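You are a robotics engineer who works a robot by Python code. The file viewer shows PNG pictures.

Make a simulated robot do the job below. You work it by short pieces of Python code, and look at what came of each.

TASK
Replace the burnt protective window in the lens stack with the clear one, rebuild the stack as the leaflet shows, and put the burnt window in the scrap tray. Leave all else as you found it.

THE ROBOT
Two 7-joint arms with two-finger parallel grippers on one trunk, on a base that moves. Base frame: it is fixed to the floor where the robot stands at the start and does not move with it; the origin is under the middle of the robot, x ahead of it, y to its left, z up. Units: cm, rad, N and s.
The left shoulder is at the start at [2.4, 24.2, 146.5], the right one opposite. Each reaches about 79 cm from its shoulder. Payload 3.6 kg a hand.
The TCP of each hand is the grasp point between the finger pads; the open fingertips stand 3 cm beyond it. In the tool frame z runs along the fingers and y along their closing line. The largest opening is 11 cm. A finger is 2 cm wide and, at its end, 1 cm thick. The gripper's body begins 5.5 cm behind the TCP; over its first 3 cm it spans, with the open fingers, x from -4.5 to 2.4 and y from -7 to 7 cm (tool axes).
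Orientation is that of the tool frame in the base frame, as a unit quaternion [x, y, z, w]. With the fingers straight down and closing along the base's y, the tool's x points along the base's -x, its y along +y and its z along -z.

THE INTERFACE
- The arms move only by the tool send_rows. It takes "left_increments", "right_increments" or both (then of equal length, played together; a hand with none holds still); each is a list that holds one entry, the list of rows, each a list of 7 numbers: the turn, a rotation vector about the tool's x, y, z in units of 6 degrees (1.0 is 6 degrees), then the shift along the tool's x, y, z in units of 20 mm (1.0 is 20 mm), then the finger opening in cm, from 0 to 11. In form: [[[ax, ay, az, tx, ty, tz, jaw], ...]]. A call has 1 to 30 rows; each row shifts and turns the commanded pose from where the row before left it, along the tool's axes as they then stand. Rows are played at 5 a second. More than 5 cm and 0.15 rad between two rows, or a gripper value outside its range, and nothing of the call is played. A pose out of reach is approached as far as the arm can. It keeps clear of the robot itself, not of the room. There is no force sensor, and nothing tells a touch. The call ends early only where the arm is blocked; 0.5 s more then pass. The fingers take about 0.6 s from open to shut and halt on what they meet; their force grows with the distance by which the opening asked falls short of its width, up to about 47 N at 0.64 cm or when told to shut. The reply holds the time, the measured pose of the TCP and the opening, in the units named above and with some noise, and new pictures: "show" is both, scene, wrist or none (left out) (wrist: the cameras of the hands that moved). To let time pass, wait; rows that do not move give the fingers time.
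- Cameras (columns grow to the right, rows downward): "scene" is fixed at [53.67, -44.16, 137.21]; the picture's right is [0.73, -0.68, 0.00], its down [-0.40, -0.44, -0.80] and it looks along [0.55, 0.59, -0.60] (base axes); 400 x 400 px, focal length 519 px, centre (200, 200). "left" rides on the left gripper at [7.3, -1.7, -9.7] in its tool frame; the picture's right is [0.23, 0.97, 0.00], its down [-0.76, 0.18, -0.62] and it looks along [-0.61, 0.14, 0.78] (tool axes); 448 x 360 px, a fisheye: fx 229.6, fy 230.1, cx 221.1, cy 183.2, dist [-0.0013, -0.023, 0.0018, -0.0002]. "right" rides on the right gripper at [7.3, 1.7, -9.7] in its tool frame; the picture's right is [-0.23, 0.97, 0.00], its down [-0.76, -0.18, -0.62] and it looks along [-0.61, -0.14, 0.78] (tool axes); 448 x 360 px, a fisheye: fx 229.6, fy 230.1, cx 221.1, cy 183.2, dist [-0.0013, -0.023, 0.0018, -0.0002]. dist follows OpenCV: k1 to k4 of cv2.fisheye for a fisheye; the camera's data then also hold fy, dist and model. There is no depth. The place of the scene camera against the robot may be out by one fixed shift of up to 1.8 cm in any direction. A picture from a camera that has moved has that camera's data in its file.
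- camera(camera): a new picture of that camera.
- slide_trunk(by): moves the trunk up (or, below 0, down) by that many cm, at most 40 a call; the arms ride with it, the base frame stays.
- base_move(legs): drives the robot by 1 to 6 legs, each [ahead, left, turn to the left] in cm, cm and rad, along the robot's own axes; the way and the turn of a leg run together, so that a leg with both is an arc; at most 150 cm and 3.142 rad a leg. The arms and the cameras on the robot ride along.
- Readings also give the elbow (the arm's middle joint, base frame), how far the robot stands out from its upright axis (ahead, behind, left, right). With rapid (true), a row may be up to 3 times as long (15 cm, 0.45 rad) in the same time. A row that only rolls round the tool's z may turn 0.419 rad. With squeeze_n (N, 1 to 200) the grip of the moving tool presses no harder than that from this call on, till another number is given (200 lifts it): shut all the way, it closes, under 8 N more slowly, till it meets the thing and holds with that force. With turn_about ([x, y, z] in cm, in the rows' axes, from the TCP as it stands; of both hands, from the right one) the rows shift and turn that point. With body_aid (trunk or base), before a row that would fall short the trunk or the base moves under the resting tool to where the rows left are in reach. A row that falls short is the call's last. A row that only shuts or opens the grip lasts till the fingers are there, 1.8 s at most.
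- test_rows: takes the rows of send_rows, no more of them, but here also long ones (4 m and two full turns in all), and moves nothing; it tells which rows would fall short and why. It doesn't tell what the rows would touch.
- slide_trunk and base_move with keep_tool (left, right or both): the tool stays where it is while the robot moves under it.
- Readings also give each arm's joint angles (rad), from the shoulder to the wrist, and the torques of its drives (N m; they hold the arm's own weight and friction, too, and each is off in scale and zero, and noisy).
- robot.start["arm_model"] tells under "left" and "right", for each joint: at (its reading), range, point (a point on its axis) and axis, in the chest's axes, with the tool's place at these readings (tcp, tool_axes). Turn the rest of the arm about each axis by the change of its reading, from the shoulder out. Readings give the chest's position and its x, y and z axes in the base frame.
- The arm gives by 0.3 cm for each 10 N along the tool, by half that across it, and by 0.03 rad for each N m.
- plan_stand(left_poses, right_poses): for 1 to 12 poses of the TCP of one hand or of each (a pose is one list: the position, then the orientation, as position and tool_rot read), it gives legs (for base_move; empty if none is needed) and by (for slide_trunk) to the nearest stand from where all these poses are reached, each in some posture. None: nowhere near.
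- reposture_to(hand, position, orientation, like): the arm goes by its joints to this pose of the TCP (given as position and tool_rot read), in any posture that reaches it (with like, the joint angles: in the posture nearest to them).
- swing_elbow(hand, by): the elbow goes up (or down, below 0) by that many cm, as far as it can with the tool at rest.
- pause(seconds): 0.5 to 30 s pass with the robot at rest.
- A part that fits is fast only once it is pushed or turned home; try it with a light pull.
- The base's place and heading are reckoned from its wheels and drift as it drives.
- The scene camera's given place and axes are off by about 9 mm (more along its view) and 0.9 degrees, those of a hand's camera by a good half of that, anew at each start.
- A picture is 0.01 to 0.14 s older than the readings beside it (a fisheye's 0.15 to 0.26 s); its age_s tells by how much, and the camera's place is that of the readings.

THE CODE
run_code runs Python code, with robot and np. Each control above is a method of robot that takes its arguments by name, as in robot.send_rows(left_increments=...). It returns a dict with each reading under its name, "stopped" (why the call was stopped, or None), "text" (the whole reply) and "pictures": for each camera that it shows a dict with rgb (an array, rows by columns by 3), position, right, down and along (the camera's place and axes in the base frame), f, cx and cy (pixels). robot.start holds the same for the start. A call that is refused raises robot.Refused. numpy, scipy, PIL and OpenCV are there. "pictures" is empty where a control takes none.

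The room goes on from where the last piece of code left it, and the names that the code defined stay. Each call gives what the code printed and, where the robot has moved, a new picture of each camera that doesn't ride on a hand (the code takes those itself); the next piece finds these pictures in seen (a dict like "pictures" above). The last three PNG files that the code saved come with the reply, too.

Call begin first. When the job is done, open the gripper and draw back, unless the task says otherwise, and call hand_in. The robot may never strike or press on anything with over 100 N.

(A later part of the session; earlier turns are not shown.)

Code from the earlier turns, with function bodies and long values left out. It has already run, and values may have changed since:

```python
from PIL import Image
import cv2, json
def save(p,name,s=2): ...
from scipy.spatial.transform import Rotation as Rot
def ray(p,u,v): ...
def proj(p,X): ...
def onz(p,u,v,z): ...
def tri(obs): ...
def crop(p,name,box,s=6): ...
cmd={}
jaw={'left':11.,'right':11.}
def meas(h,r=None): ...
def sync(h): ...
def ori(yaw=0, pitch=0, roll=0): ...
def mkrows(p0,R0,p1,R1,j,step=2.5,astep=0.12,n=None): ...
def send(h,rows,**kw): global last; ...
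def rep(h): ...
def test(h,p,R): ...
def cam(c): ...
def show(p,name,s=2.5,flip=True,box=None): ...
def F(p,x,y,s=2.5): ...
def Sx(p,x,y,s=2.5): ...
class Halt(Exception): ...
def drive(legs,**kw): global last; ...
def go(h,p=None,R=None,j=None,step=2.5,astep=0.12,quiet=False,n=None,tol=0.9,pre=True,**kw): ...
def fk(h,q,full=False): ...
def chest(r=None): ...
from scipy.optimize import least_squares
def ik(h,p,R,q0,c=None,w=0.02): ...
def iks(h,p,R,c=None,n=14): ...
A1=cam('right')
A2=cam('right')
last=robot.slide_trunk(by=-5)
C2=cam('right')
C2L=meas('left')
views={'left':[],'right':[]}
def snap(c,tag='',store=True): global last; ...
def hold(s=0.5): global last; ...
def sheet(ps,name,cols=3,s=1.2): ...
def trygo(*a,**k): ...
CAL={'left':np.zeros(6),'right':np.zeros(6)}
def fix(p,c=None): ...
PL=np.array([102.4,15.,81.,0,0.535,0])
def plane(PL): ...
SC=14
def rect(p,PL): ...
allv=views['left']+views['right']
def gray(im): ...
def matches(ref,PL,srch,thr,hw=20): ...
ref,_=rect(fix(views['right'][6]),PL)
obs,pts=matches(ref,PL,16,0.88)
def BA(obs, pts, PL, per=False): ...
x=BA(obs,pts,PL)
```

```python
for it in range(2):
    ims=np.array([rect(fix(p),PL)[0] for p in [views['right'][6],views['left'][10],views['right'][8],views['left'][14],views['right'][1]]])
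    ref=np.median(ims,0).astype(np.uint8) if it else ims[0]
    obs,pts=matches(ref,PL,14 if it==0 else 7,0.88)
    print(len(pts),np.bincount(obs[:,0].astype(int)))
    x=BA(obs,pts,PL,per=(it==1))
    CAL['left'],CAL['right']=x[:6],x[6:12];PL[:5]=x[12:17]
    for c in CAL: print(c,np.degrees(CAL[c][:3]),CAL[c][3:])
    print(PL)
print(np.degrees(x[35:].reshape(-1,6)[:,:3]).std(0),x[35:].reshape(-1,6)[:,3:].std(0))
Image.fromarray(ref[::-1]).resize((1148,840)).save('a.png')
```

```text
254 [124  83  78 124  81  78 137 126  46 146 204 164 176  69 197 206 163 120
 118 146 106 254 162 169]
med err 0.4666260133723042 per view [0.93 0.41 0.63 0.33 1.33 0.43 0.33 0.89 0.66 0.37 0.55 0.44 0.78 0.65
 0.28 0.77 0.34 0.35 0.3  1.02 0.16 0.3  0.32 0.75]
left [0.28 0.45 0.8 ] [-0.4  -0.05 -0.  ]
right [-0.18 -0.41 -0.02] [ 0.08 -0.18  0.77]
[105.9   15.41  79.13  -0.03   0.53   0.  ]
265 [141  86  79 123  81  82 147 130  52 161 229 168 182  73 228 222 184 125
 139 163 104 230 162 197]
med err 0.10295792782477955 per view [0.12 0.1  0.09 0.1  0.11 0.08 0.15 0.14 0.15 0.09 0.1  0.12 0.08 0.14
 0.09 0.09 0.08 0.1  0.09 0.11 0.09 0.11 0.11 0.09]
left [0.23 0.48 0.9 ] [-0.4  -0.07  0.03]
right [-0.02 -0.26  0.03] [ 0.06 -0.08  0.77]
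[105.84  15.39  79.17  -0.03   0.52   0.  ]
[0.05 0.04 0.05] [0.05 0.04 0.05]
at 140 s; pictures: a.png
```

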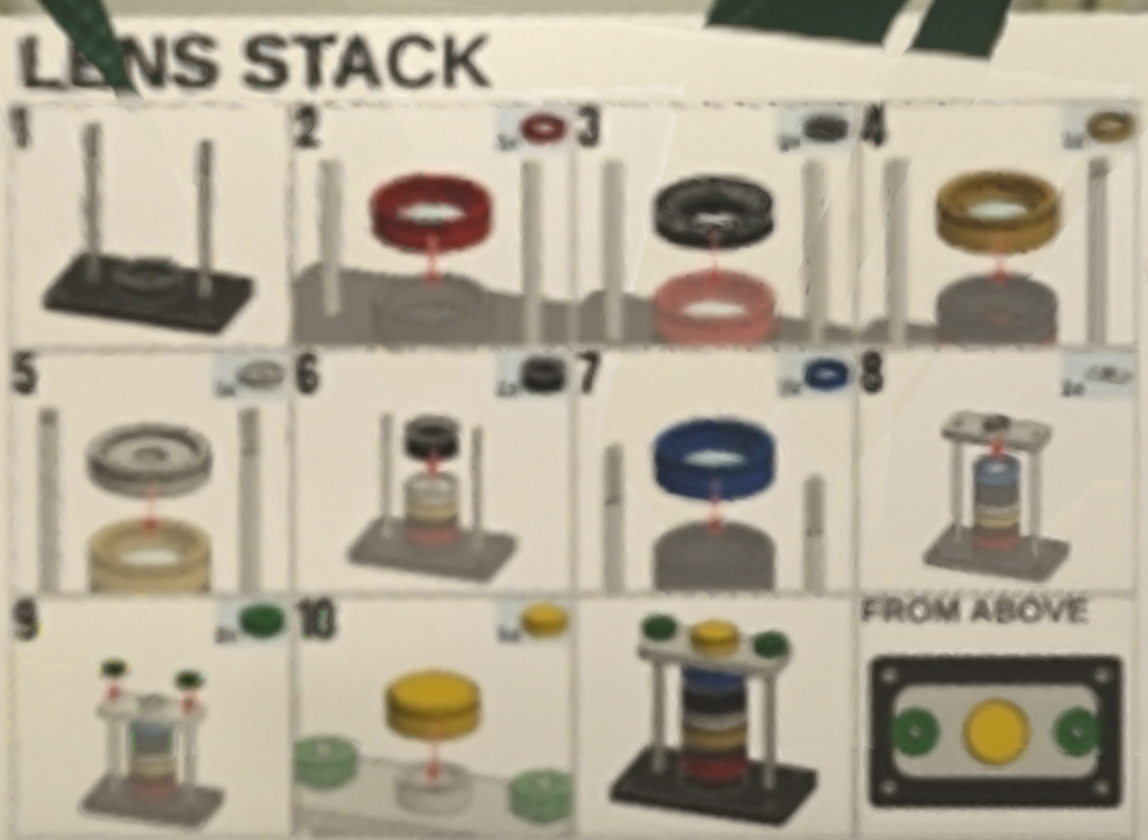

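```python
from PIL import ImageDraw
def ortho(p,c,eu,ev,w,h,sc,grid=1,marks=(),gain=1.0,label=None):
    # picture of plane through c; eu = right, ev = up
    q=fix(p);c=np.array(c,float);eu=np.array(eu,float);ev=np.array(ev,float)
    a=(np.arange(int(w*sc))+.5)/sc-w/2;b=h/2-(np.arange(int(h*sc))+.5)/sc
    A,B=np.meshgrid(a,b);uv=proj(q,c+A[...,None]*eu+B[...,None]*ev).astype(np.float32)
    im=cv2.remap(q['rgb'],uv[...,0],uv[...,1],cv2.INTER_CUBIC)
    if gain!=1: im=(255*(im/255.)**(1/gain)).astype(np.uint8)
    im=Image.fromarray(im);d=ImageDraw.Draw(im,'RGBA')
    cu,cv_=c@eu,c@ev
    if grid:
        for g in np.arange(np.ceil((cu-w/2)/grid)*grid,cu+w/2,grid):
            x=(g-cu+w/2)*sc;d.line([x,0,x,h*sc],fill=(0,255,255,60));d.text((x+2,2),'%g'%round(g*eu[np.argmax(abs(eu))]/abs(eu).max(),2),fill=(0,0,255,255))
        for g in np.arange(np.ceil((cv_-h/2)/grid)*grid,cv_+h/2,grid):
            y=(h/2-(g-cv_))*sc;d.line([0,y,w*sc,y],fill=(0,255,255,60));d.text((2,y+1),'%g'%round(g,2),fill=(0,0,255,255))
    n=np.cross(eu,ev);o=q['position']
    for m in marks:
        m=np.atleast_2d(m);D=m-o;t=((c-o)@n)/(D@n);Y=o+D*t[:,None]-c
        for x,y in zip((Y@eu+w/2)*sc,(h/2-Y@ev)*sc): d.ellipse([x-1,y-1,x+1,y+1],fill=(255,0,255,255))
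    if label: d.text((20,h*sc-14),label,fill=(255,0,0,255))
    return im
def top(p,c,w=14,h=8,sc=40,**k): return ortho(p,c,[0,-1,0],[1,0,0],w,h,sc,**k)
def side(p,c,w=10,h=16,sc=50,**k):
    d=np.array(c,float)-fix(p)['position'];d[2]=0;d/=np.linalg.norm(d)
    return ortho(p,c,[d[1],-d[0],0],[0,0,1],w,h,sc,**k)
def tile(ims,name,cols=2):
    W=max(i.width for i in ims);H=max(i.height for i in ims);im=Image.new('RGB',(W*cols,H*((len(ims)+cols-1)//cols)))
    for i,a in enumerate(ims): im.paste(a,(W*(i%cols),H*(i//cols)))
    im.save(name)
def circ(c,r,n=48):
    t=np.arange(n)*2*np.pi/n;return np.array(c,float)+np.c_[r*np.cos(t),r*np.sin(t),0*t]
def seg(a,b,n=20): return np.linspace(np.array(a,float),np.array(b,float),n)
# auto-fit of coloured cylinders by silhouette
def mask_col(rgb,kind):
    f=rgb.astype(np.float32);r,g,b=f[...,0],f[...,1],f[...,2];s=r+g+b+20
    if kind=='yellow': return ((r+g)/2-b)/s
    if kind=='green': return (g-(r+b)/2)/s
    if kind=='red': return (r-g)/s
    if kind=='blue': return (b-r)/s
ob=[]
for p in allv:
    q=fix(p);w=proj(q,[93.5,0.5,94])
    hsv=cv2.cvtColor(p['rgb'],cv2.COLOR_RGB2HSV);m=((hsv[...,0]>18)&(hsv[...,0]<32)&(hsv[...,1]>130)&(hsv[...,2]>170)).astype(np.uint8)
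    n,lab,st,ce=cv2.connectedComponentsWithStats(m)
    c=[i for i in range(1,n) if st[i,4]>250 and np.linalg.norm(ce[i]-w)<35]
    if c: ob.append((q,*ce[c[0]]))
X,e=tri(ob);print(X,np.array(e).T)
tile([top(views['left'][i],[X[0],X[1],X[2]]) for i in (0,2,4,6,8,9)],'a.png')
```

```text
[95.01  0.19 92.23] [[ 1.4 -0.2 -0.7 -0.6 -2.   0.3  0.2 -1.6  0.9 -0.4  0.7 -1.2  4.  -1.
  -1.1  0.1  0.2 -0.3 -0.4 -0.7 -1.6]
 [ 1.3  0.8  2.3  1.1  2.1  0.8 -0.4 -0.3 -0.4 -0.5  0.1 -0.3 -8.7 -0.2
  -0.1 -0.5  0.4 -0.2  0.8  0.2 -0.1]]
at 140 s; pictures: a.png
```

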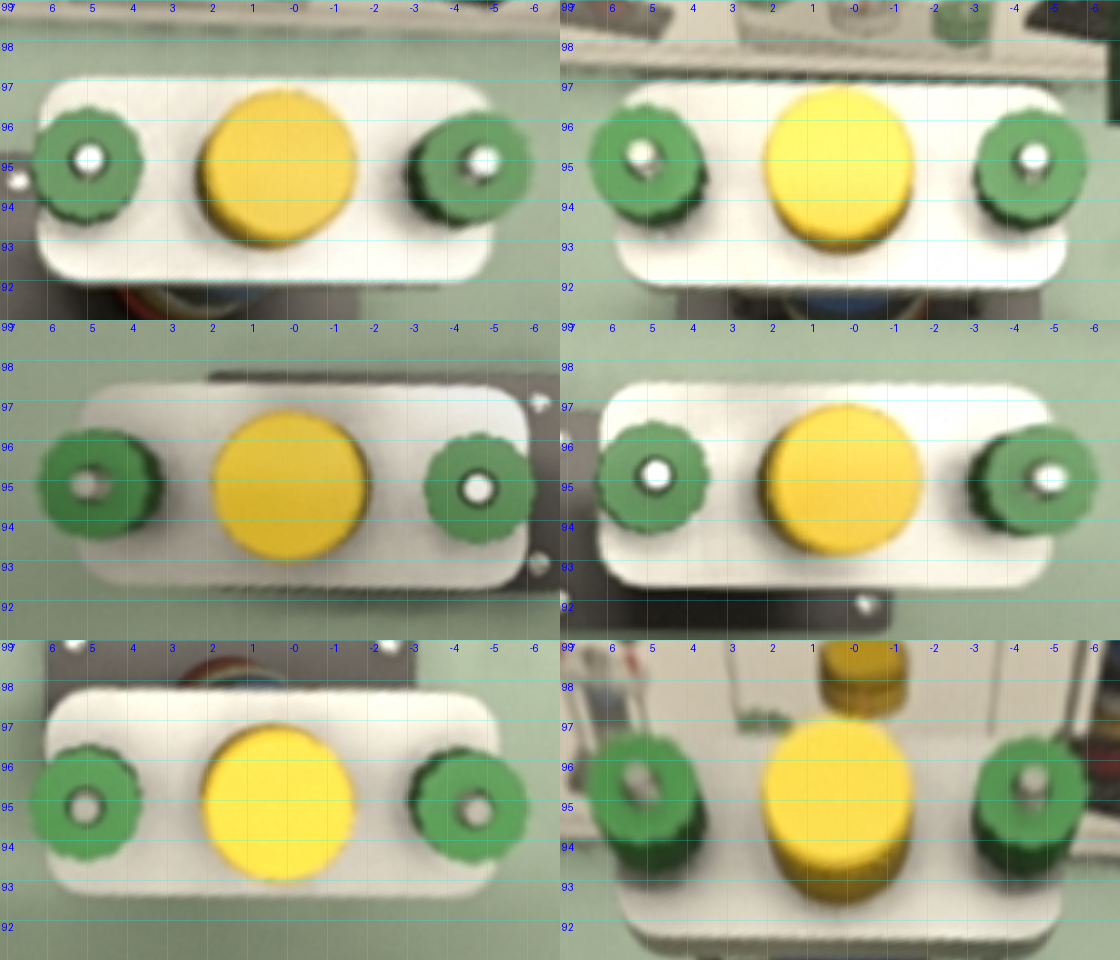

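```python
SC0=np.array([95.0,0.2])
ims=[side(views['right'][i],[95,0.2,86],w=13,h=17,sc=45,gain=1.6) for i in (1,2,8)]
tile(ims,'a.png',3)
tile([top(views['right'][i],[95,0.2,80],w=18,h=12,sc=35) for i in (1,2,8,4)]+[top(views['left'][i],[95,0.2,80],w=18,h=12,sc=35) for i in (9,11)],'b.png',2)
for i in (1,2,8): print(fix(views['right'][i])['position'])
```

```text
[ 79.68 -19.18 103.49]
[ 90.33 -22.79 101.57]
[ 75.41 -14.1  101.68]
at 140 s; pictures: a.png, b.png
```

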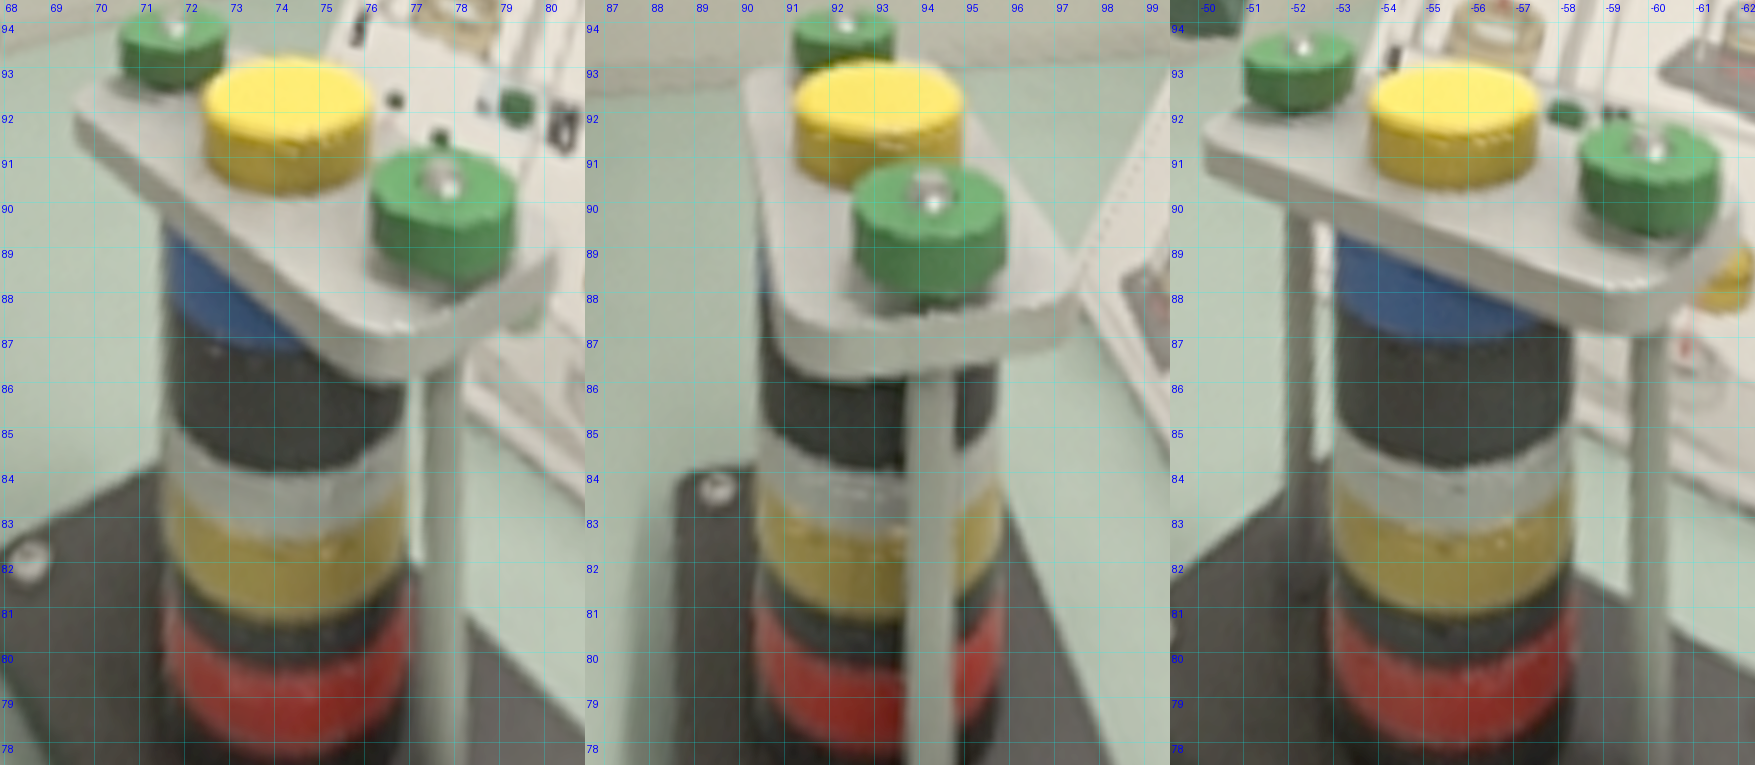

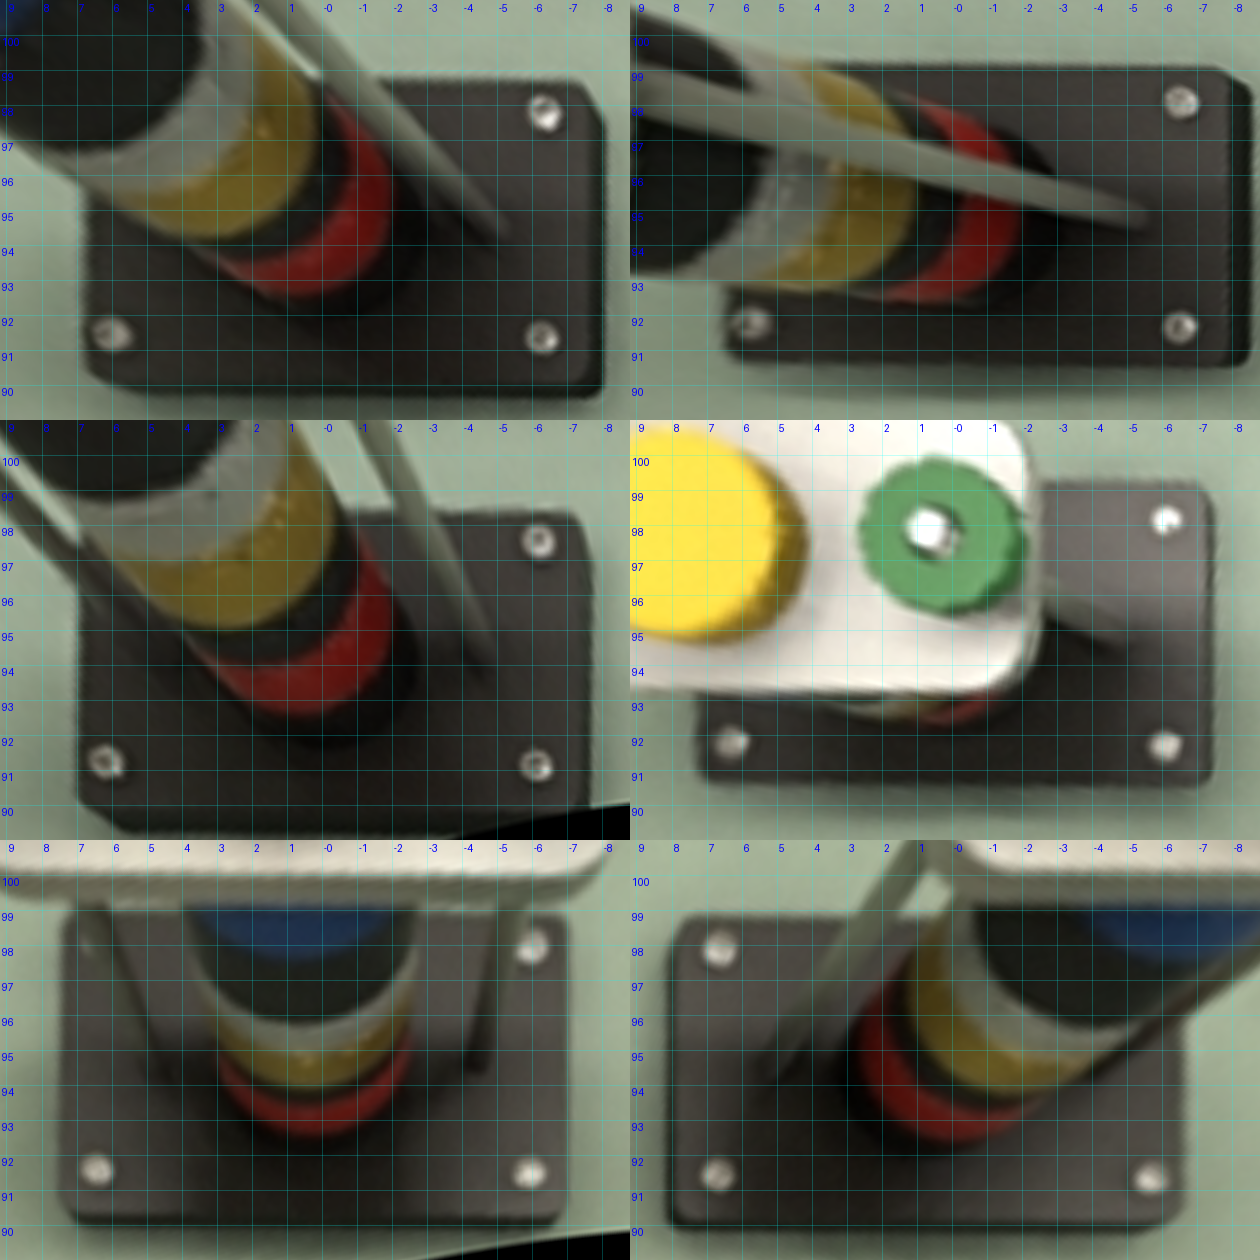

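```python
def blob(p,X,rad=5):
    q=fix(p);w=proj(q,X)
    if not(8<w[0]<440 and 8<w[1]<352): return None
    g=p['rgb'].astype(np.float32).mean(2);u0,v0=int(round(w[0])),int(round(w[1]))
    s=g[v0-rad-1:v0+rad+2,u0-rad-1:u0+rad+2];bd=np.r_[s[0],s[-1],s[:,0],s[:,-1]]
    if np.percentile(bd,90)>130 or s.max()<np.median(bd)+40: return None
    m=s>np.median(bd)+0.3*(s.max()-np.median(bd));m=np.minimum(s-np.median(bd),50)*m;yy,xx=np.indices(s.shape)
    return q,u0-rad-1+(m*xx).sum()/m.sum(),v0-rad-1+(m*yy).sum()/m.sum()
screws=[]
for X in ([91.7,6.4,79.6],[91.7,-6,79.6],[98.2,-6,79.6],[98.2,6.4,79.6]):
    X=np.array(X)+[0,0,0.7]
    for it in range(3):
        ob=[b for b in (blob(p,X,6) for p in allv) if b]
        X,e=tri(ob);e=np.linalg.norm(e,axis=1)
        ob=[o for o,k in zip(ob,e) if k<max(1.2,2*np.median(e))];X,e=tri(ob)
    print(X,len(ob),np.linalg.norm(e,axis=1).mean());screws.append(X)
screws=np.array(screws);print(screws.mean(0))
def unwrap(p,c,r,z0,z1,sc=50,half=70):
    q=fix(p);d=q['position'][:2]-c;a0=np.arctan2(d[1],d[0]);a=a0+np.radians(np.linspace(-half,half,260));z=z1-(np.arange(int((z1-z0)*sc))+.5)/sc
    A,Z=np.meshgrid(a,z);X=np.stack([c[0]+r*np.cos(A),c[1]+r*np.sin(A),Z],-1);uv=proj(q,X).astype(np.float32)
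    im=cv2.remap(q['rgb'],uv[...,0],uv[...,1],cv2.INTER_CUBIC);im=Image.fromarray((255*(im/255.)**0.6).astype(np.uint8));d=ImageDraw.Draw(im,'RGBA')
    for g in np.arange(np.ceil(z0),z1): d.line([0,(z1-g)*sc,260,(z1-g)*sc],fill=(0,255,255,90));d.text((2,(z1-g)*sc),'%g'%g,fill=(0,0,255,255))
    return im
tile([unwrap(p,SC0,2.5,79,93,sc=60) for p in [views['right'][1],views['right'][2],views['right'][8],views['left'][11],views['left'][12]]],'a.png',5)
```

```text
[91.61  6.51 80.36] 12 1.9553064576908648
[91.66 -6.1  79.39] 12 0.4461825021365848
Traceback (most recent call last):
  File "code31", line 15, in <module>
    X,e=tri(ob);e=np.linalg.norm(e,axis=1)
        ~~~^^^^
  File "code2", line 31, in tri
    X=np.linalg.solve(A,b)
numpy.linalg.LinAlgError: Singular matrix
at 140 s; pictures: none, as the robot has not moved
```

```python
screws=[]
for X in ([91.7,6.4,79.4],[91.7,-6,79.4],[98.2,-6,79.4],[98.2,6.4,79.4]):
    X=np.array(X)
    ob=[b for b in (blob(p,X,5) for p in allv) if b]
    ob=[o for o in ob if np.linalg.norm(proj(o[0],X)-o[1:])<3]
    if len(ob)>2:
        X,e=tri(ob);e=np.linalg.norm(e,axis=1)
        ob=[o for o,k in zip(ob,e) if k<max(1.,2*np.median(e))];X,e=tri(ob)
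        print(X,len(ob),np.linalg.norm(e,axis=1).mean())
    screws.append(X)
screws=np.array(screws);print(screws.mean(0))
def unwrap(p,c,r,z0,z1,sc=50,half=70):
    q=fix(p);d=q['position'][:2]-c;a0=np.arctan2(d[1],d[0]);a=a0+np.radians(np.linspace(-half,half,260));z=z1-(np.arange(int((z1-z0)*sc))+.5)/sc
    A,Z=np.meshgrid(a,z);X=np.stack([c[0]+r*np.cos(A),c[1]+r*np.sin(A),Z],-1);uv=proj(q,X).astype(np.float32)
    im=cv2.remap(q['rgb'],uv[...,0],uv[...,1],cv2.INTER_CUBIC);im=Image.fromarray((255*(im/255.)**0.6).astype(np.uint8));d=ImageDraw.Draw(im,'RGBA')
    for g in np.arange(np.ceil(z0),z1): d.line([0,(z1-g)*sc,260,(z1-g)*sc],fill=(0,255,255,90));d.text((2,(z1-g)*sc),'%g'%g,fill=(0,0,255,255))
    return im
tile([unwrap(p,SC0,2.6,78,92,sc=60) for p in [views['right'][1],views['right'][2],views['right'][8],views['left'][11],views['left'][12]]],'a.png',5)
# silhouette fit
from scipy.ndimage import map_coordinates
from scipy.optimize import minimize
from scipy.spatial import ConvexHull
def cyl_edges(q,c,r,z0,z1):
    w=np.vstack([proj(q,circ([c[0],c[1],z0],r,60)),proj(q,circ([c[0],c[1],z1],r,60))])
    h=w[ConvexHull(w).vertices];h=np.vstack([h,h[:1]]);s=np.r_[0,np.cumsum(np.linalg.norm(np.diff(h,axis=0),axis=1))]
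    t=np.linspace(0,s[-1],61)[:-1];P=np.c_[np.interp(t,s,h[:,0]),np.interp(t,s,h[:,1])]
    T=np.roll(P,-1,0)-np.roll(P,1,0);N=np.c_[T[:,1],-T[:,0]];N/=np.linalg.norm(N,axis=1)[:,None]
    N*=np.sign(((P-P.mean(0))*N).sum(1))[:,None];return P,N
def chroma(rgb,kind):
    f=rgb.astype(np.float32);r,g,b=f[...,0],f[...,1],f[...,2]
    return {'yellow':(r+g)/2-b,'green':g-r,'red':r-g,'blue':b-r}[kind]
def fitcyl(ps,kind,x0,free=(0,1,2,3,4),srch=4,verbose=True):
    x=np.array(x0,float);free=list(free)
    for it in range(4):
        E=[]
        for p in ps:
            q=fix(p);P,N=cyl_edges(q,x[:2],*x[2:])
            if P.min()<4 or P[:,0].max()>443 or P[:,1].max()>355: continue
            M=chroma(p['rgb'],kind);sr=srch if it<2 else 2.5;t=np.arange(-sr,sr+.01,.25)
            W=P[:,None]+N[:,None]*t[None,:,None];v=map_coordinates(M,[W[...,1],W[...,0]],order=3,mode='nearest');g=-np.gradient(v,axis=1)*4
            k=g.argmax(1);ok=(k>0)&(k<len(t)-1)&(g.max(1)>3.5)
            E.append((q,W[np.arange(len(P)),k][ok]))
        def f(y):
            z=x.copy();z[free]=y;out=[]
            for q,W in E:
                if len(W)==0: continue
                w=np.vstack([proj(q,circ([z[0],z[1],z[3]],z[2],60)),proj(q,circ([z[0],z[1],z[4]],z[2],60))]);eq=ConvexHull(w).equations
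                out.append((W@eq[:,:2].T+eq[:,2]).max(1))
            return np.concatenate(out)
        s=least_squares(f,x[free],loss='cauchy',f_scale=0.6,diff_step=1e-5);x[free]=s.x
    if verbose: print(kind,x,'n',len(s.fun),'med',round(float(np.median(abs(s.fun))),2))
    return x
capx=fitcyl(allv,'yellow',[95,0.2,1.85,91,92.3])
nutL=fitcyl(allv,'green',[95.05,4.9,1.35,91.2,92.2])
nutR=fitcyl(allv,'green',[94.95,-4.5,1.35,91.2,92.2])
A1['cam']=A2['cam']='right'
newW=fitcyl(allv+[A1,A2],'red',[95.5,-33.5,2.6,79,80.3],srch=10)
```

```text
[91.63  6.43 79.84] 11 0.7146794839712984
[91.64 -6.09 79.43] 13 0.5278262434233496
[98.26 -6.1  79.49] 8 0.4419009298061234
[98.35  6.39 79.89] 3 0.7786772229117984
[94.97  0.16 79.66]
yellow [94.99  0.2   1.81 91.16 92.46] n 1195 med 0.5
green [95.01  5.03  1.29 91.48 92.51] n 1173 med 0.52
green [94.95 -4.6   1.3  91.46 92.5 ] n 1209 med 0.52
red [ 93.51 -34.05   2.6   78.52  79.83] n 816 med 0.26
at 140 s; pictures: a.png
```

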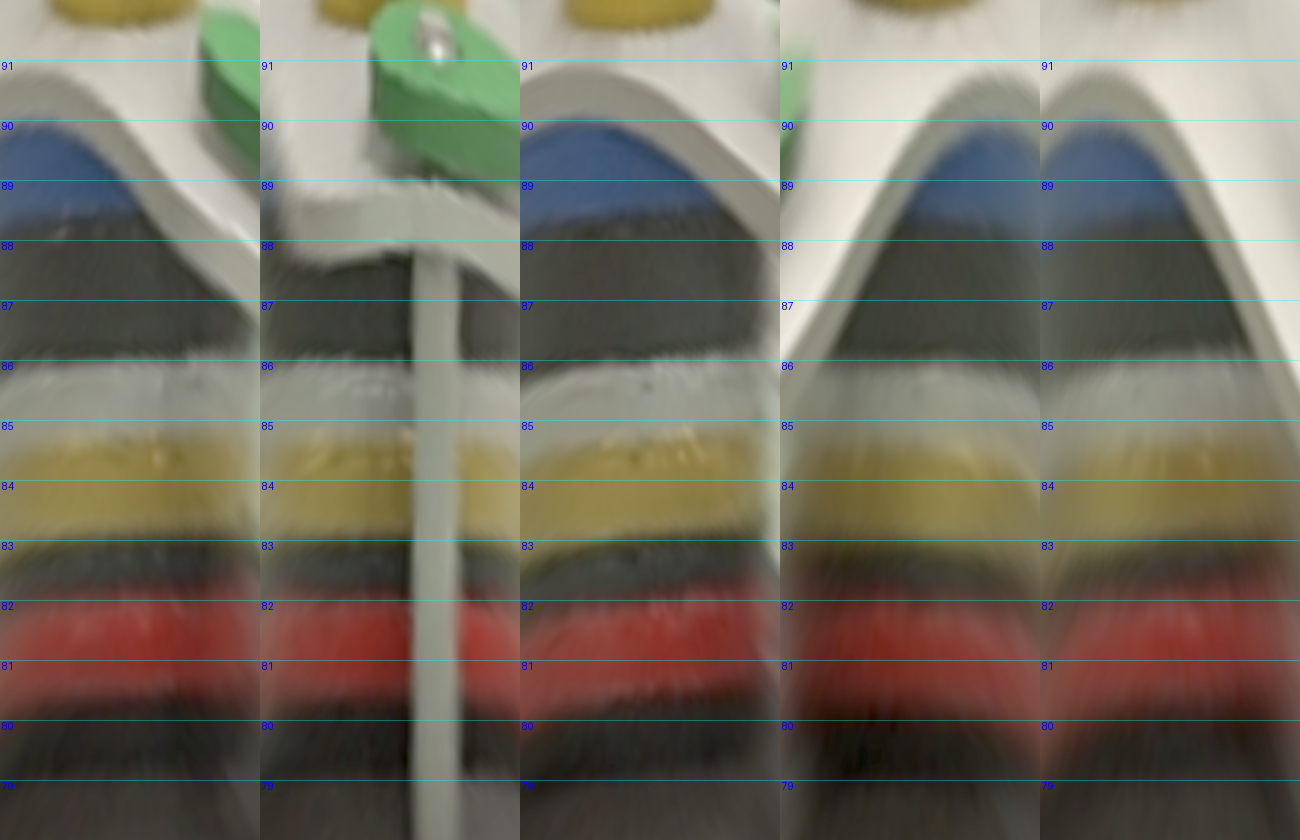

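```python
def draw(p,pts,name=None,s=4,box=None,gain=1.0,col=(255,0,255)):
    q=fix(p);box=box or (0,0,448,360)
    a=p['rgb'] if gain==1 else (255*(p['rgb']/255.)**(1/gain)).astype(np.uint8)
    im=Image.fromarray(a).crop(box);im=im.resize((int(im.width*s),int(im.height*s)),Image.BICUBIC);d=ImageDraw.Draw(im)
    for P in pts:
        for u,v in proj(q,np.atleast_2d(P)):
            x=(u+.5-box[0])*s;y=(v+.5-box[1])*s;d.ellipse([x-1,y-1,x+1,y+1],fill=col)
    im=im.rotate(180)
    if name: im.save(name)
    return im
def box3(lo,hi,n=12):
    out=[];import itertools
    for ax in range(3):
        o=[i for i in range(3) if i!=ax]
        for a,b in itertools.product((0,1),(0,1)):
            p=np.array(lo,float);p[o[0]]=(lo,hi)[a][o[0]];p[o[1]]=(lo,hi)[b][o[1]];q=p.copy();q[ax]=hi[ax];out.append(seg(p,q,n))
    return np.vstack(out)
def fingers(P,R,w): return [P+R.apply(box3([-1,w/2,0.5],[1,w/2+1,3])),P+R.apply(box3([-1,-w/2-1,0.5],[1,-w/2,3]))]
p=views['left'][8];P,R=p['tcp']['left']
draw(p,fingers(P,R,11),'a.png',s=4,box=(90,90,380,270),gain=1.5)
C2['cam']='right';P,R=C2L
draw(C2,fingers(P,R,4.64)+[P+R.apply(box3([-2.4,-7,-10.5],[2.4,7,-5.5],25)),P+R.apply(box3([-4.5,-1.5,-9.5],[-2.4,1.5,-5.5]))],'b.png',s=7,box=(170,70,350,260),gain=1.3)
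rs=[]
for i in range(8):
    hold();rs.append(np.r_[last['left_position'],np.degrees((meas('left')[1]*cmd['left'][1].inv()).as_rotvec())])
print(np.array(rs),cmd['left'][0])
tile([top(p,[90,-36,78.2],w=20,h=20,sc=25) for p in (A1,A2,views['right'][5],views['right'][7])],'c.png')
```

```text
[[ 91.9   16.09 107.84   0.08   0.08  -0.  ]
 [ 91.91  16.09 107.84   0.08   0.08  -0.  ]
 [ 91.91  16.09 107.84   0.08   0.08  -0.  ]
 [ 91.91  16.09 107.84   0.08   0.08  -0.  ]
 [ 91.91  16.09 107.84   0.08   0.08  -0.  ]
 [ 91.91  16.09 107.84   0.08   0.08  -0.  ]
 [ 91.91  16.09 107.84   0.08   0.08  -0.  ]
 [ 91.91  16.09 107.84   0.08   0.08  -0.  ]] [ 92.  16. 108.]
at 144 s; pictures: scene, a.png, b.png, c.png
```

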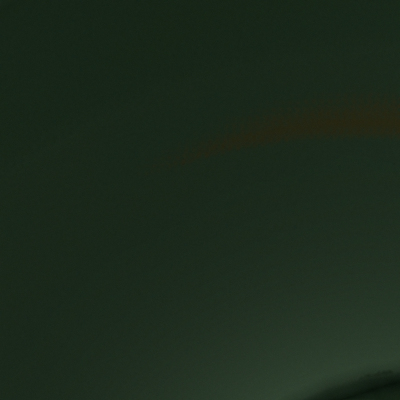

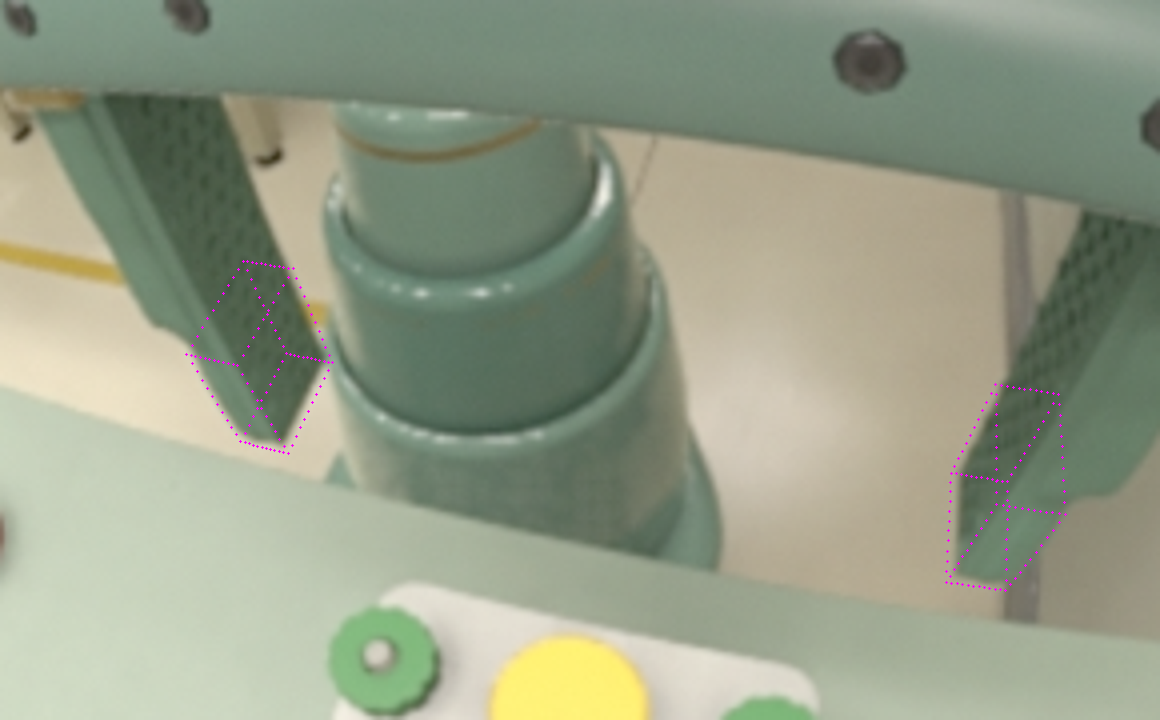

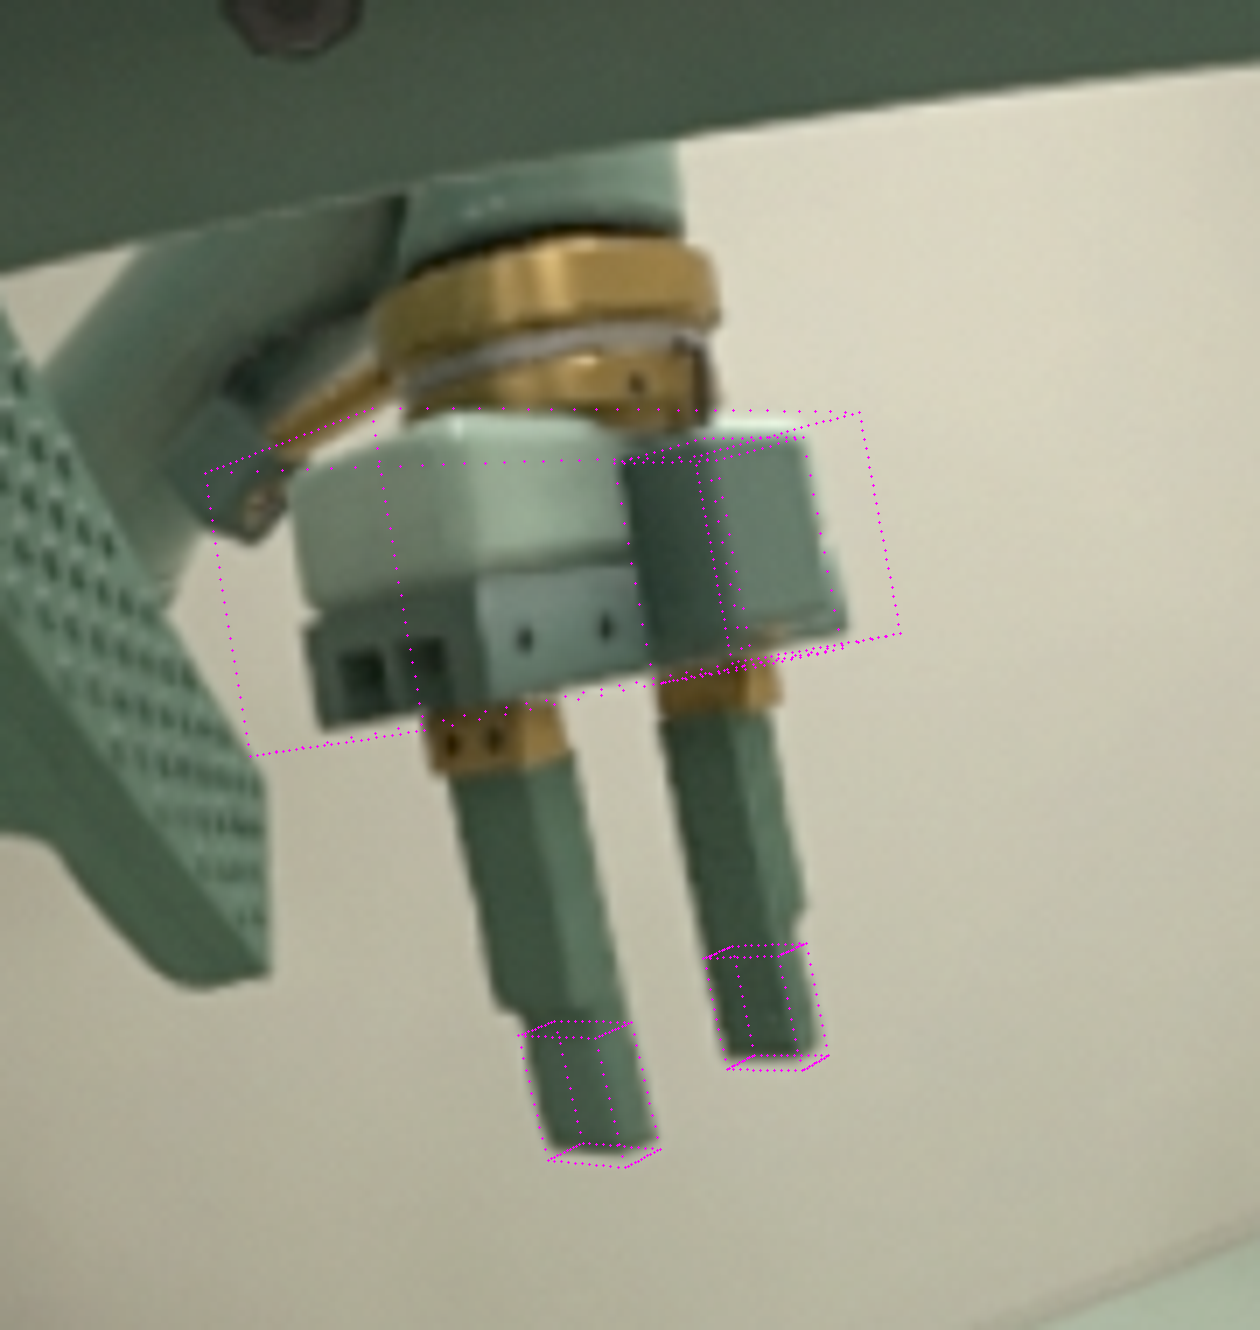

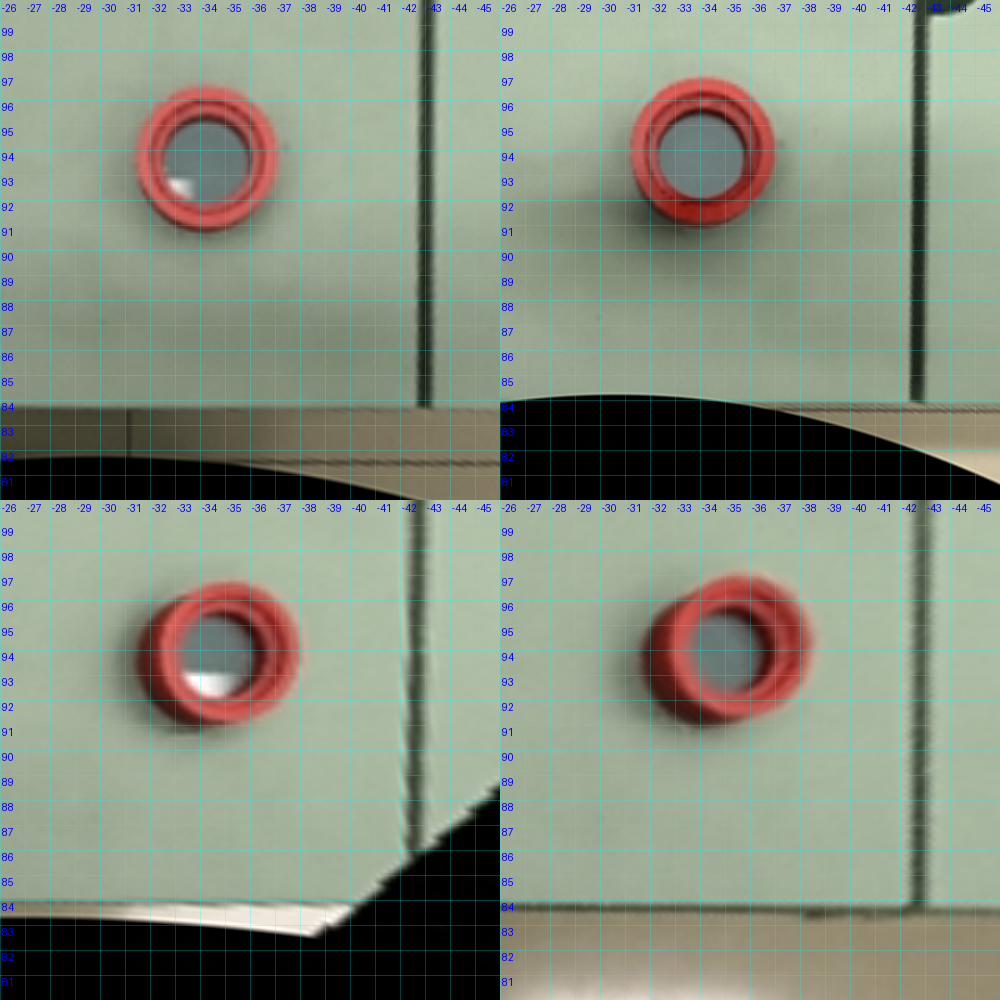

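```python
def fine(h,p,R=None,j=None,tries=2,**k):
    go(h,p,R,j,quiet=True,**k);p,R=cmd[h]
    for i in range(tries):
        mp,mR=meas(h);e=mp-p;a=(mR*R.inv()).as_rotvec()
        if abs(e).max()<0.07 and np.degrees(abs(a).max())<0.25: break
        cmd[h]=(p+0.8*e,Rot.from_rotvec(0.8*a)*R);go(h,p,R,quiet=True,pre=False)
    rep(h)
def grip(h,j,n=None):
    jaw[h]=j;kw={} if n is None else {'squeeze_n':n}
    if not send(h,[[0,0,0,0,0,0,float(j)]]*2,**kw): raise Halt()
    rep(h)
def pv(p,c,span=12,size=600,gain=1.3,marks=()):
    # upright pinhole view aimed at c
    q=fix(p);d=np.array(c,float)-q['position'];d/=np.linalg.norm(d);eu=np.cross(d,[0,0,1]);eu/=np.linalg.norm(eu);ev=np.cross(eu,d)
    return ortho(p,c,eu,ev,span,span,size/span,grid=0,marks=marks,gain=gain)
def look(c,span=12,name='a.png',marks=(),both=True,tag=''):
    global PLc,PRc
    hold();PLc=snap('left',tag);ims=[pv(PLc,c,span,marks=marks)]
    if both: PRc=snap('right',tag);ims.append(pv(PRc,c,span,marks=marks))
    tile(ims,name,2);return ims
go('right',[88,-20,98],ori(60,45))
go('right',[87,-14,93],ori(60,50))
go('left',[95,0.2,102],ori(-90),j=5.4)
fine('left',[95,0.2,98])
fine('left',[95,0.2,94.15],step=1)
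look([95,0.2,91.8],14)
```

```text
right t 145.1 pos [ 87.96 -20.08  98.2 ] err [-0.04 -0.08  0.2 ] aerr(deg) [0.18 0.03 0.06] grip 11.02 q [ 1.42  0.46 -2.09  2.09  0.46 -0.81  1.47]
right t 146.3 pos [ 87.02 -13.93  93.08] err [0.02 0.07 0.08] aerr(deg) [0.1  0.19 0.08] grip 11.02 q [ 1.18  0.3  -2.01  1.86  0.24 -0.81  1.52]
left t 148.3 pos [ 95.1    0.29 101.87] err [ 0.1   0.09 -0.13] aerr(deg) [-0.    0.16  0.08] grip 5.42 q [ 1.33  0.83 -1.54  1.85  1.87 -1.74  0.  ]
left t 150.8 pos [94.9   0.2  98.08] err [-0.1   0.    0.08] aerr(deg) [-0.08 -0.41 -0.16] grip 5.42 q [ 1.25  0.81 -1.55  1.81  1.75 -1.66 -0.04]
left t 152.0 pos [94.98  0.21 94.11] err [-0.02  0.01 -0.04] aerr(deg) [-0.08 -0.24 -0.16] grip 5.42 q [ 1.17  0.78 -1.55  1.73  1.66 -1.58 -0.1 ]
at 152 s; pictures: scene, a.png
```

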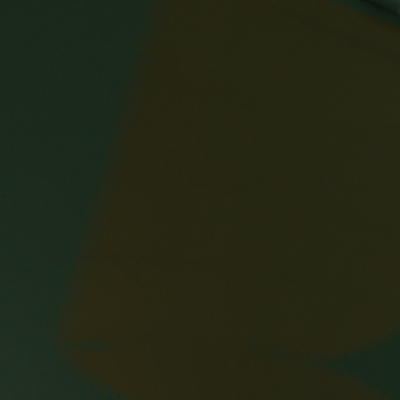

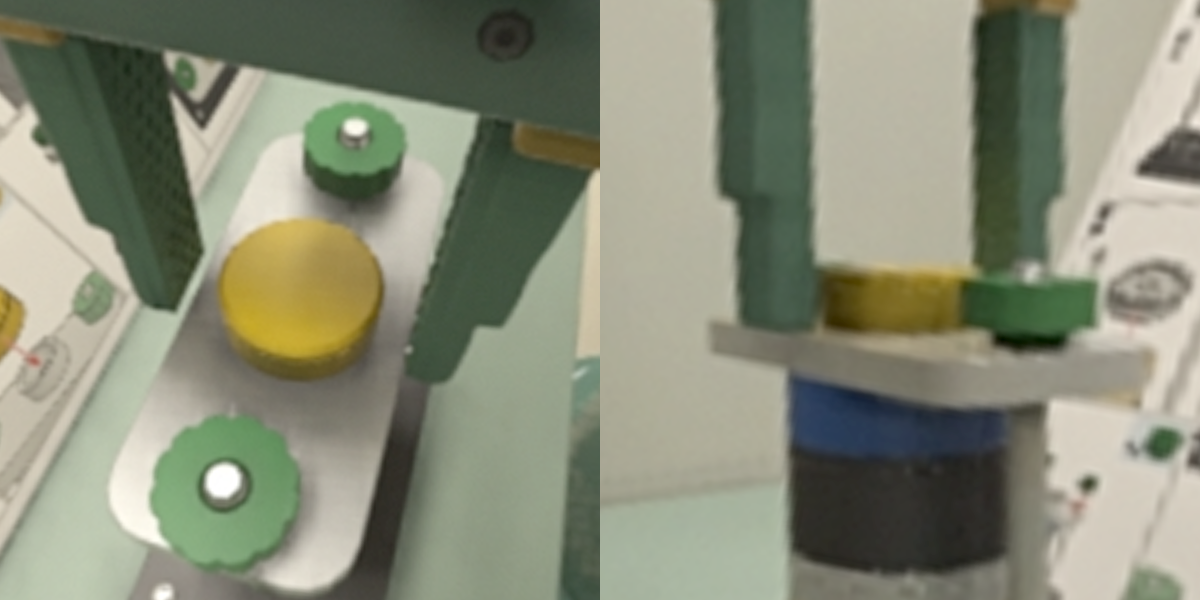

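```python
print(last['left_joint torques'])
grip('left',0,15);hold();rep('left');print(last['left_joint torques'])
capgrip=meas('left')
go('left',[95,0.2,94.55],step=0.2);print(last['left_joint torques'])
look([95,0.2,91.8],10)
```

```text
[12.53, 2.76, 6.45, 1.52, -0.04, -0.01, -0.02]
left t 155.2 pos [95.    0.27 94.29] err [0.   0.07 0.14] aerr(deg) [-0.08 -0.08 -0.24] grip 3.75 q [ 1.17  0.78 -1.55  1.74  1.66 -1.58 -0.1 ]
left t 155.7 pos [94.97  0.27 94.28] err [-0.03  0.07  0.13] aerr(deg) [-0.08 -0.08 -0.24] grip 3.75 q [ 1.17  0.78 -1.55  1.74  1.66 -1.58 -0.1 ]
[12.49, 1.72, 6.45, 1.37, -0.02, 0.03, -0.07]
left t 156.3 pos [94.93  0.19 94.56] err [-0.07 -0.01  0.01] aerr(deg) [-0.08 -0.08 -0.24] grip 3.75 q [ 1.18  0.78 -1.55  1.74  1.67 -1.59 -0.1 ]
[12.71, 2.23, 6.55, 1.27, 0.0, -0.08, -0.04]
at 157 s; pictures: scene, a.png
```

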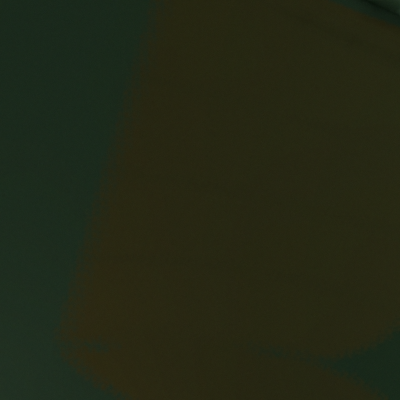

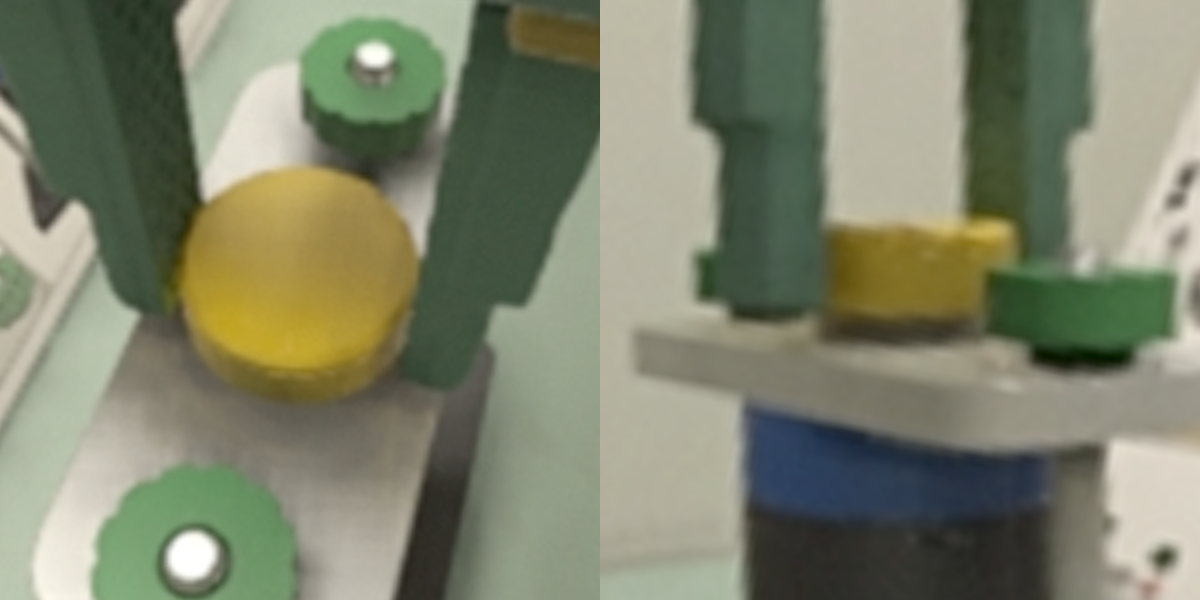

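```python
TZ=78.1
go('left',[95,0.2,96],step=0.4);go('left',[95,0.2,100])
look([95,0.2,93],14,name='a.png')
def obs_out():
    go('right',[88,-22,100],ori(60,45),quiet=True);go('right',[92,-38,104],ori(60,40),quiet=True)
def obs_in(p=[87,-14,93],y=60,pt=50):
    go('right',[88,-22,100],ori(60,45),quiet=True);go('right',p,ori(y,pt),quiet=True)
obs_out()
go('left',[99,-18,100])
fine('left',[99,-18,83])
look([99,-18,79],12,name='b.png',marks=[circ([99,-18,TZ],1.9)])
```

```text
left t 158.6 pos [94.92  0.25 96.05] err [-0.08  0.05  0.05] aerr(deg) [-0.08 -0.08 -0.24] grip 3.75 q [ 1.2   0.79 -1.55  1.77  1.7  -1.62 -0.07]
left t 159.4 pos [ 94.88   0.26 100.02] err [-0.12  0.06  0.02] aerr(deg) [-0.16 -0.16 -0.24] grip 3.75 q [ 1.29  0.82 -1.54  1.84  1.81 -1.7  -0.02]
left t 165.4 pos [ 98.81 -18.06 100.28] err [-0.19 -0.06  0.28] aerr(deg) [-0.08 -0.08 -0.24] grip 3.75 q [ 1.34  0.25 -1.57  1.43  1.85 -1.76  0.16]
left t 168.3 pos [ 98.97 -17.94  83.16] err [-0.03  0.06  0.16] aerr(deg) [ 0.   -0.16  0.16] grip 3.75 q [ 1.03  0.08 -1.58  0.94  1.5  -1.4  -0.21]
at 169 s; pictures: scene, a.png, b.png
```

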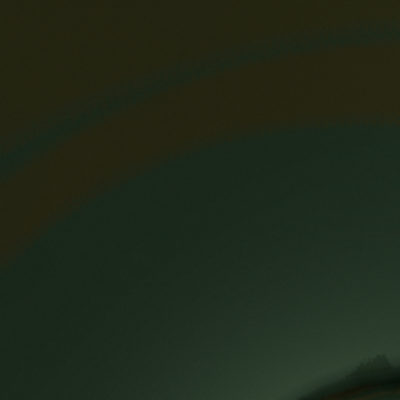

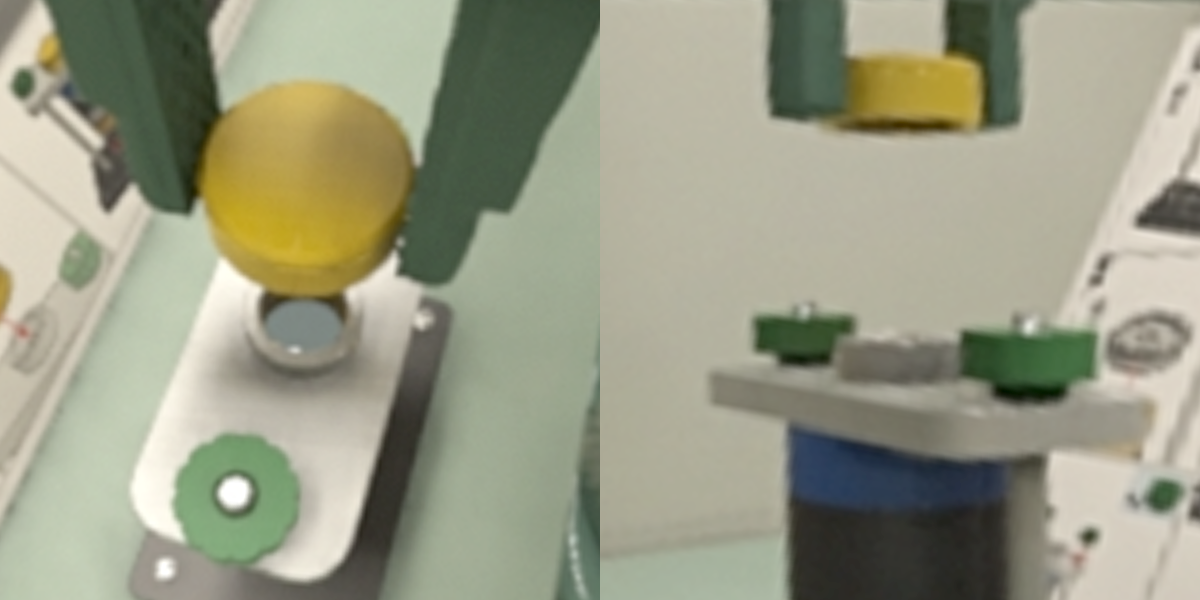

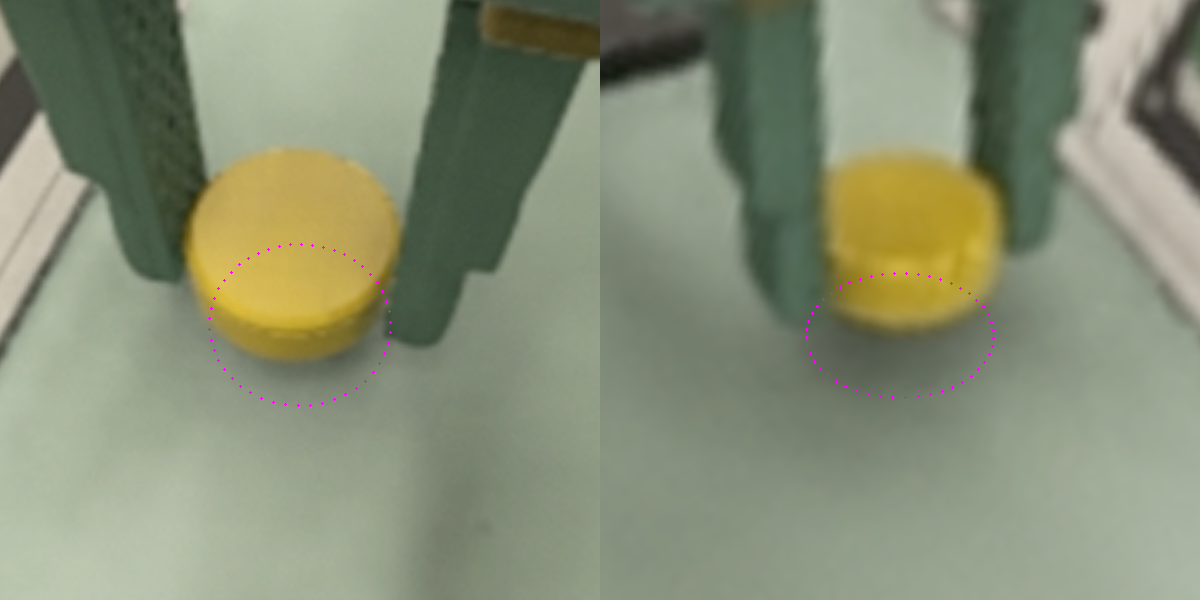

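```python
def probe(h,z0,z1,dz=0.1,stop=0.3):
    p,R=cmd[h];out=[];base=None
    for z in np.arange(z0,z1-1e-6,-dz):
        go(h,[p[0],p[1],z],R,quiet=True,pre=False,step=0.5)
        mp,_=meas(h);tq=last[h+'_joint torques'];out.append((z,*(mp-cmd[h][0]),tq[0],tq[2],tq[3]))
        if base is None: base=mp[2]-z
        if mp[2]-z-base>stop: break
    print(np.array(out));return np.array(out)
o=probe('left',82.0,81.0,0.125,0.25)
```

```text
[[82.   -0.03 -0.04  0.12 14.27  4.26  1.79]
 [81.88 -0.07 -0.11  0.09 14.28  4.26  2.09]
 [81.75  0.01  0.05  0.09 14.11  4.33  1.7 ]
 [81.62 -0.04  0.1   0.11 14.2   4.23  1.91]
 [81.5  -0.08  0.09 -0.01 14.32  4.35  1.46]
 [81.38 -0.03  0.07  0.17 14.34  4.52  2.02]
 [81.25 -0.08  0.1   0.27 14.26  4.07  2.27]
 [81.12 -0.05  0.18  0.03 14.42  4.37  1.89]
 [81.   -0.01  0.17  0.12 13.78  4.48  1.71]]
at 174 s; pictures: scene
```

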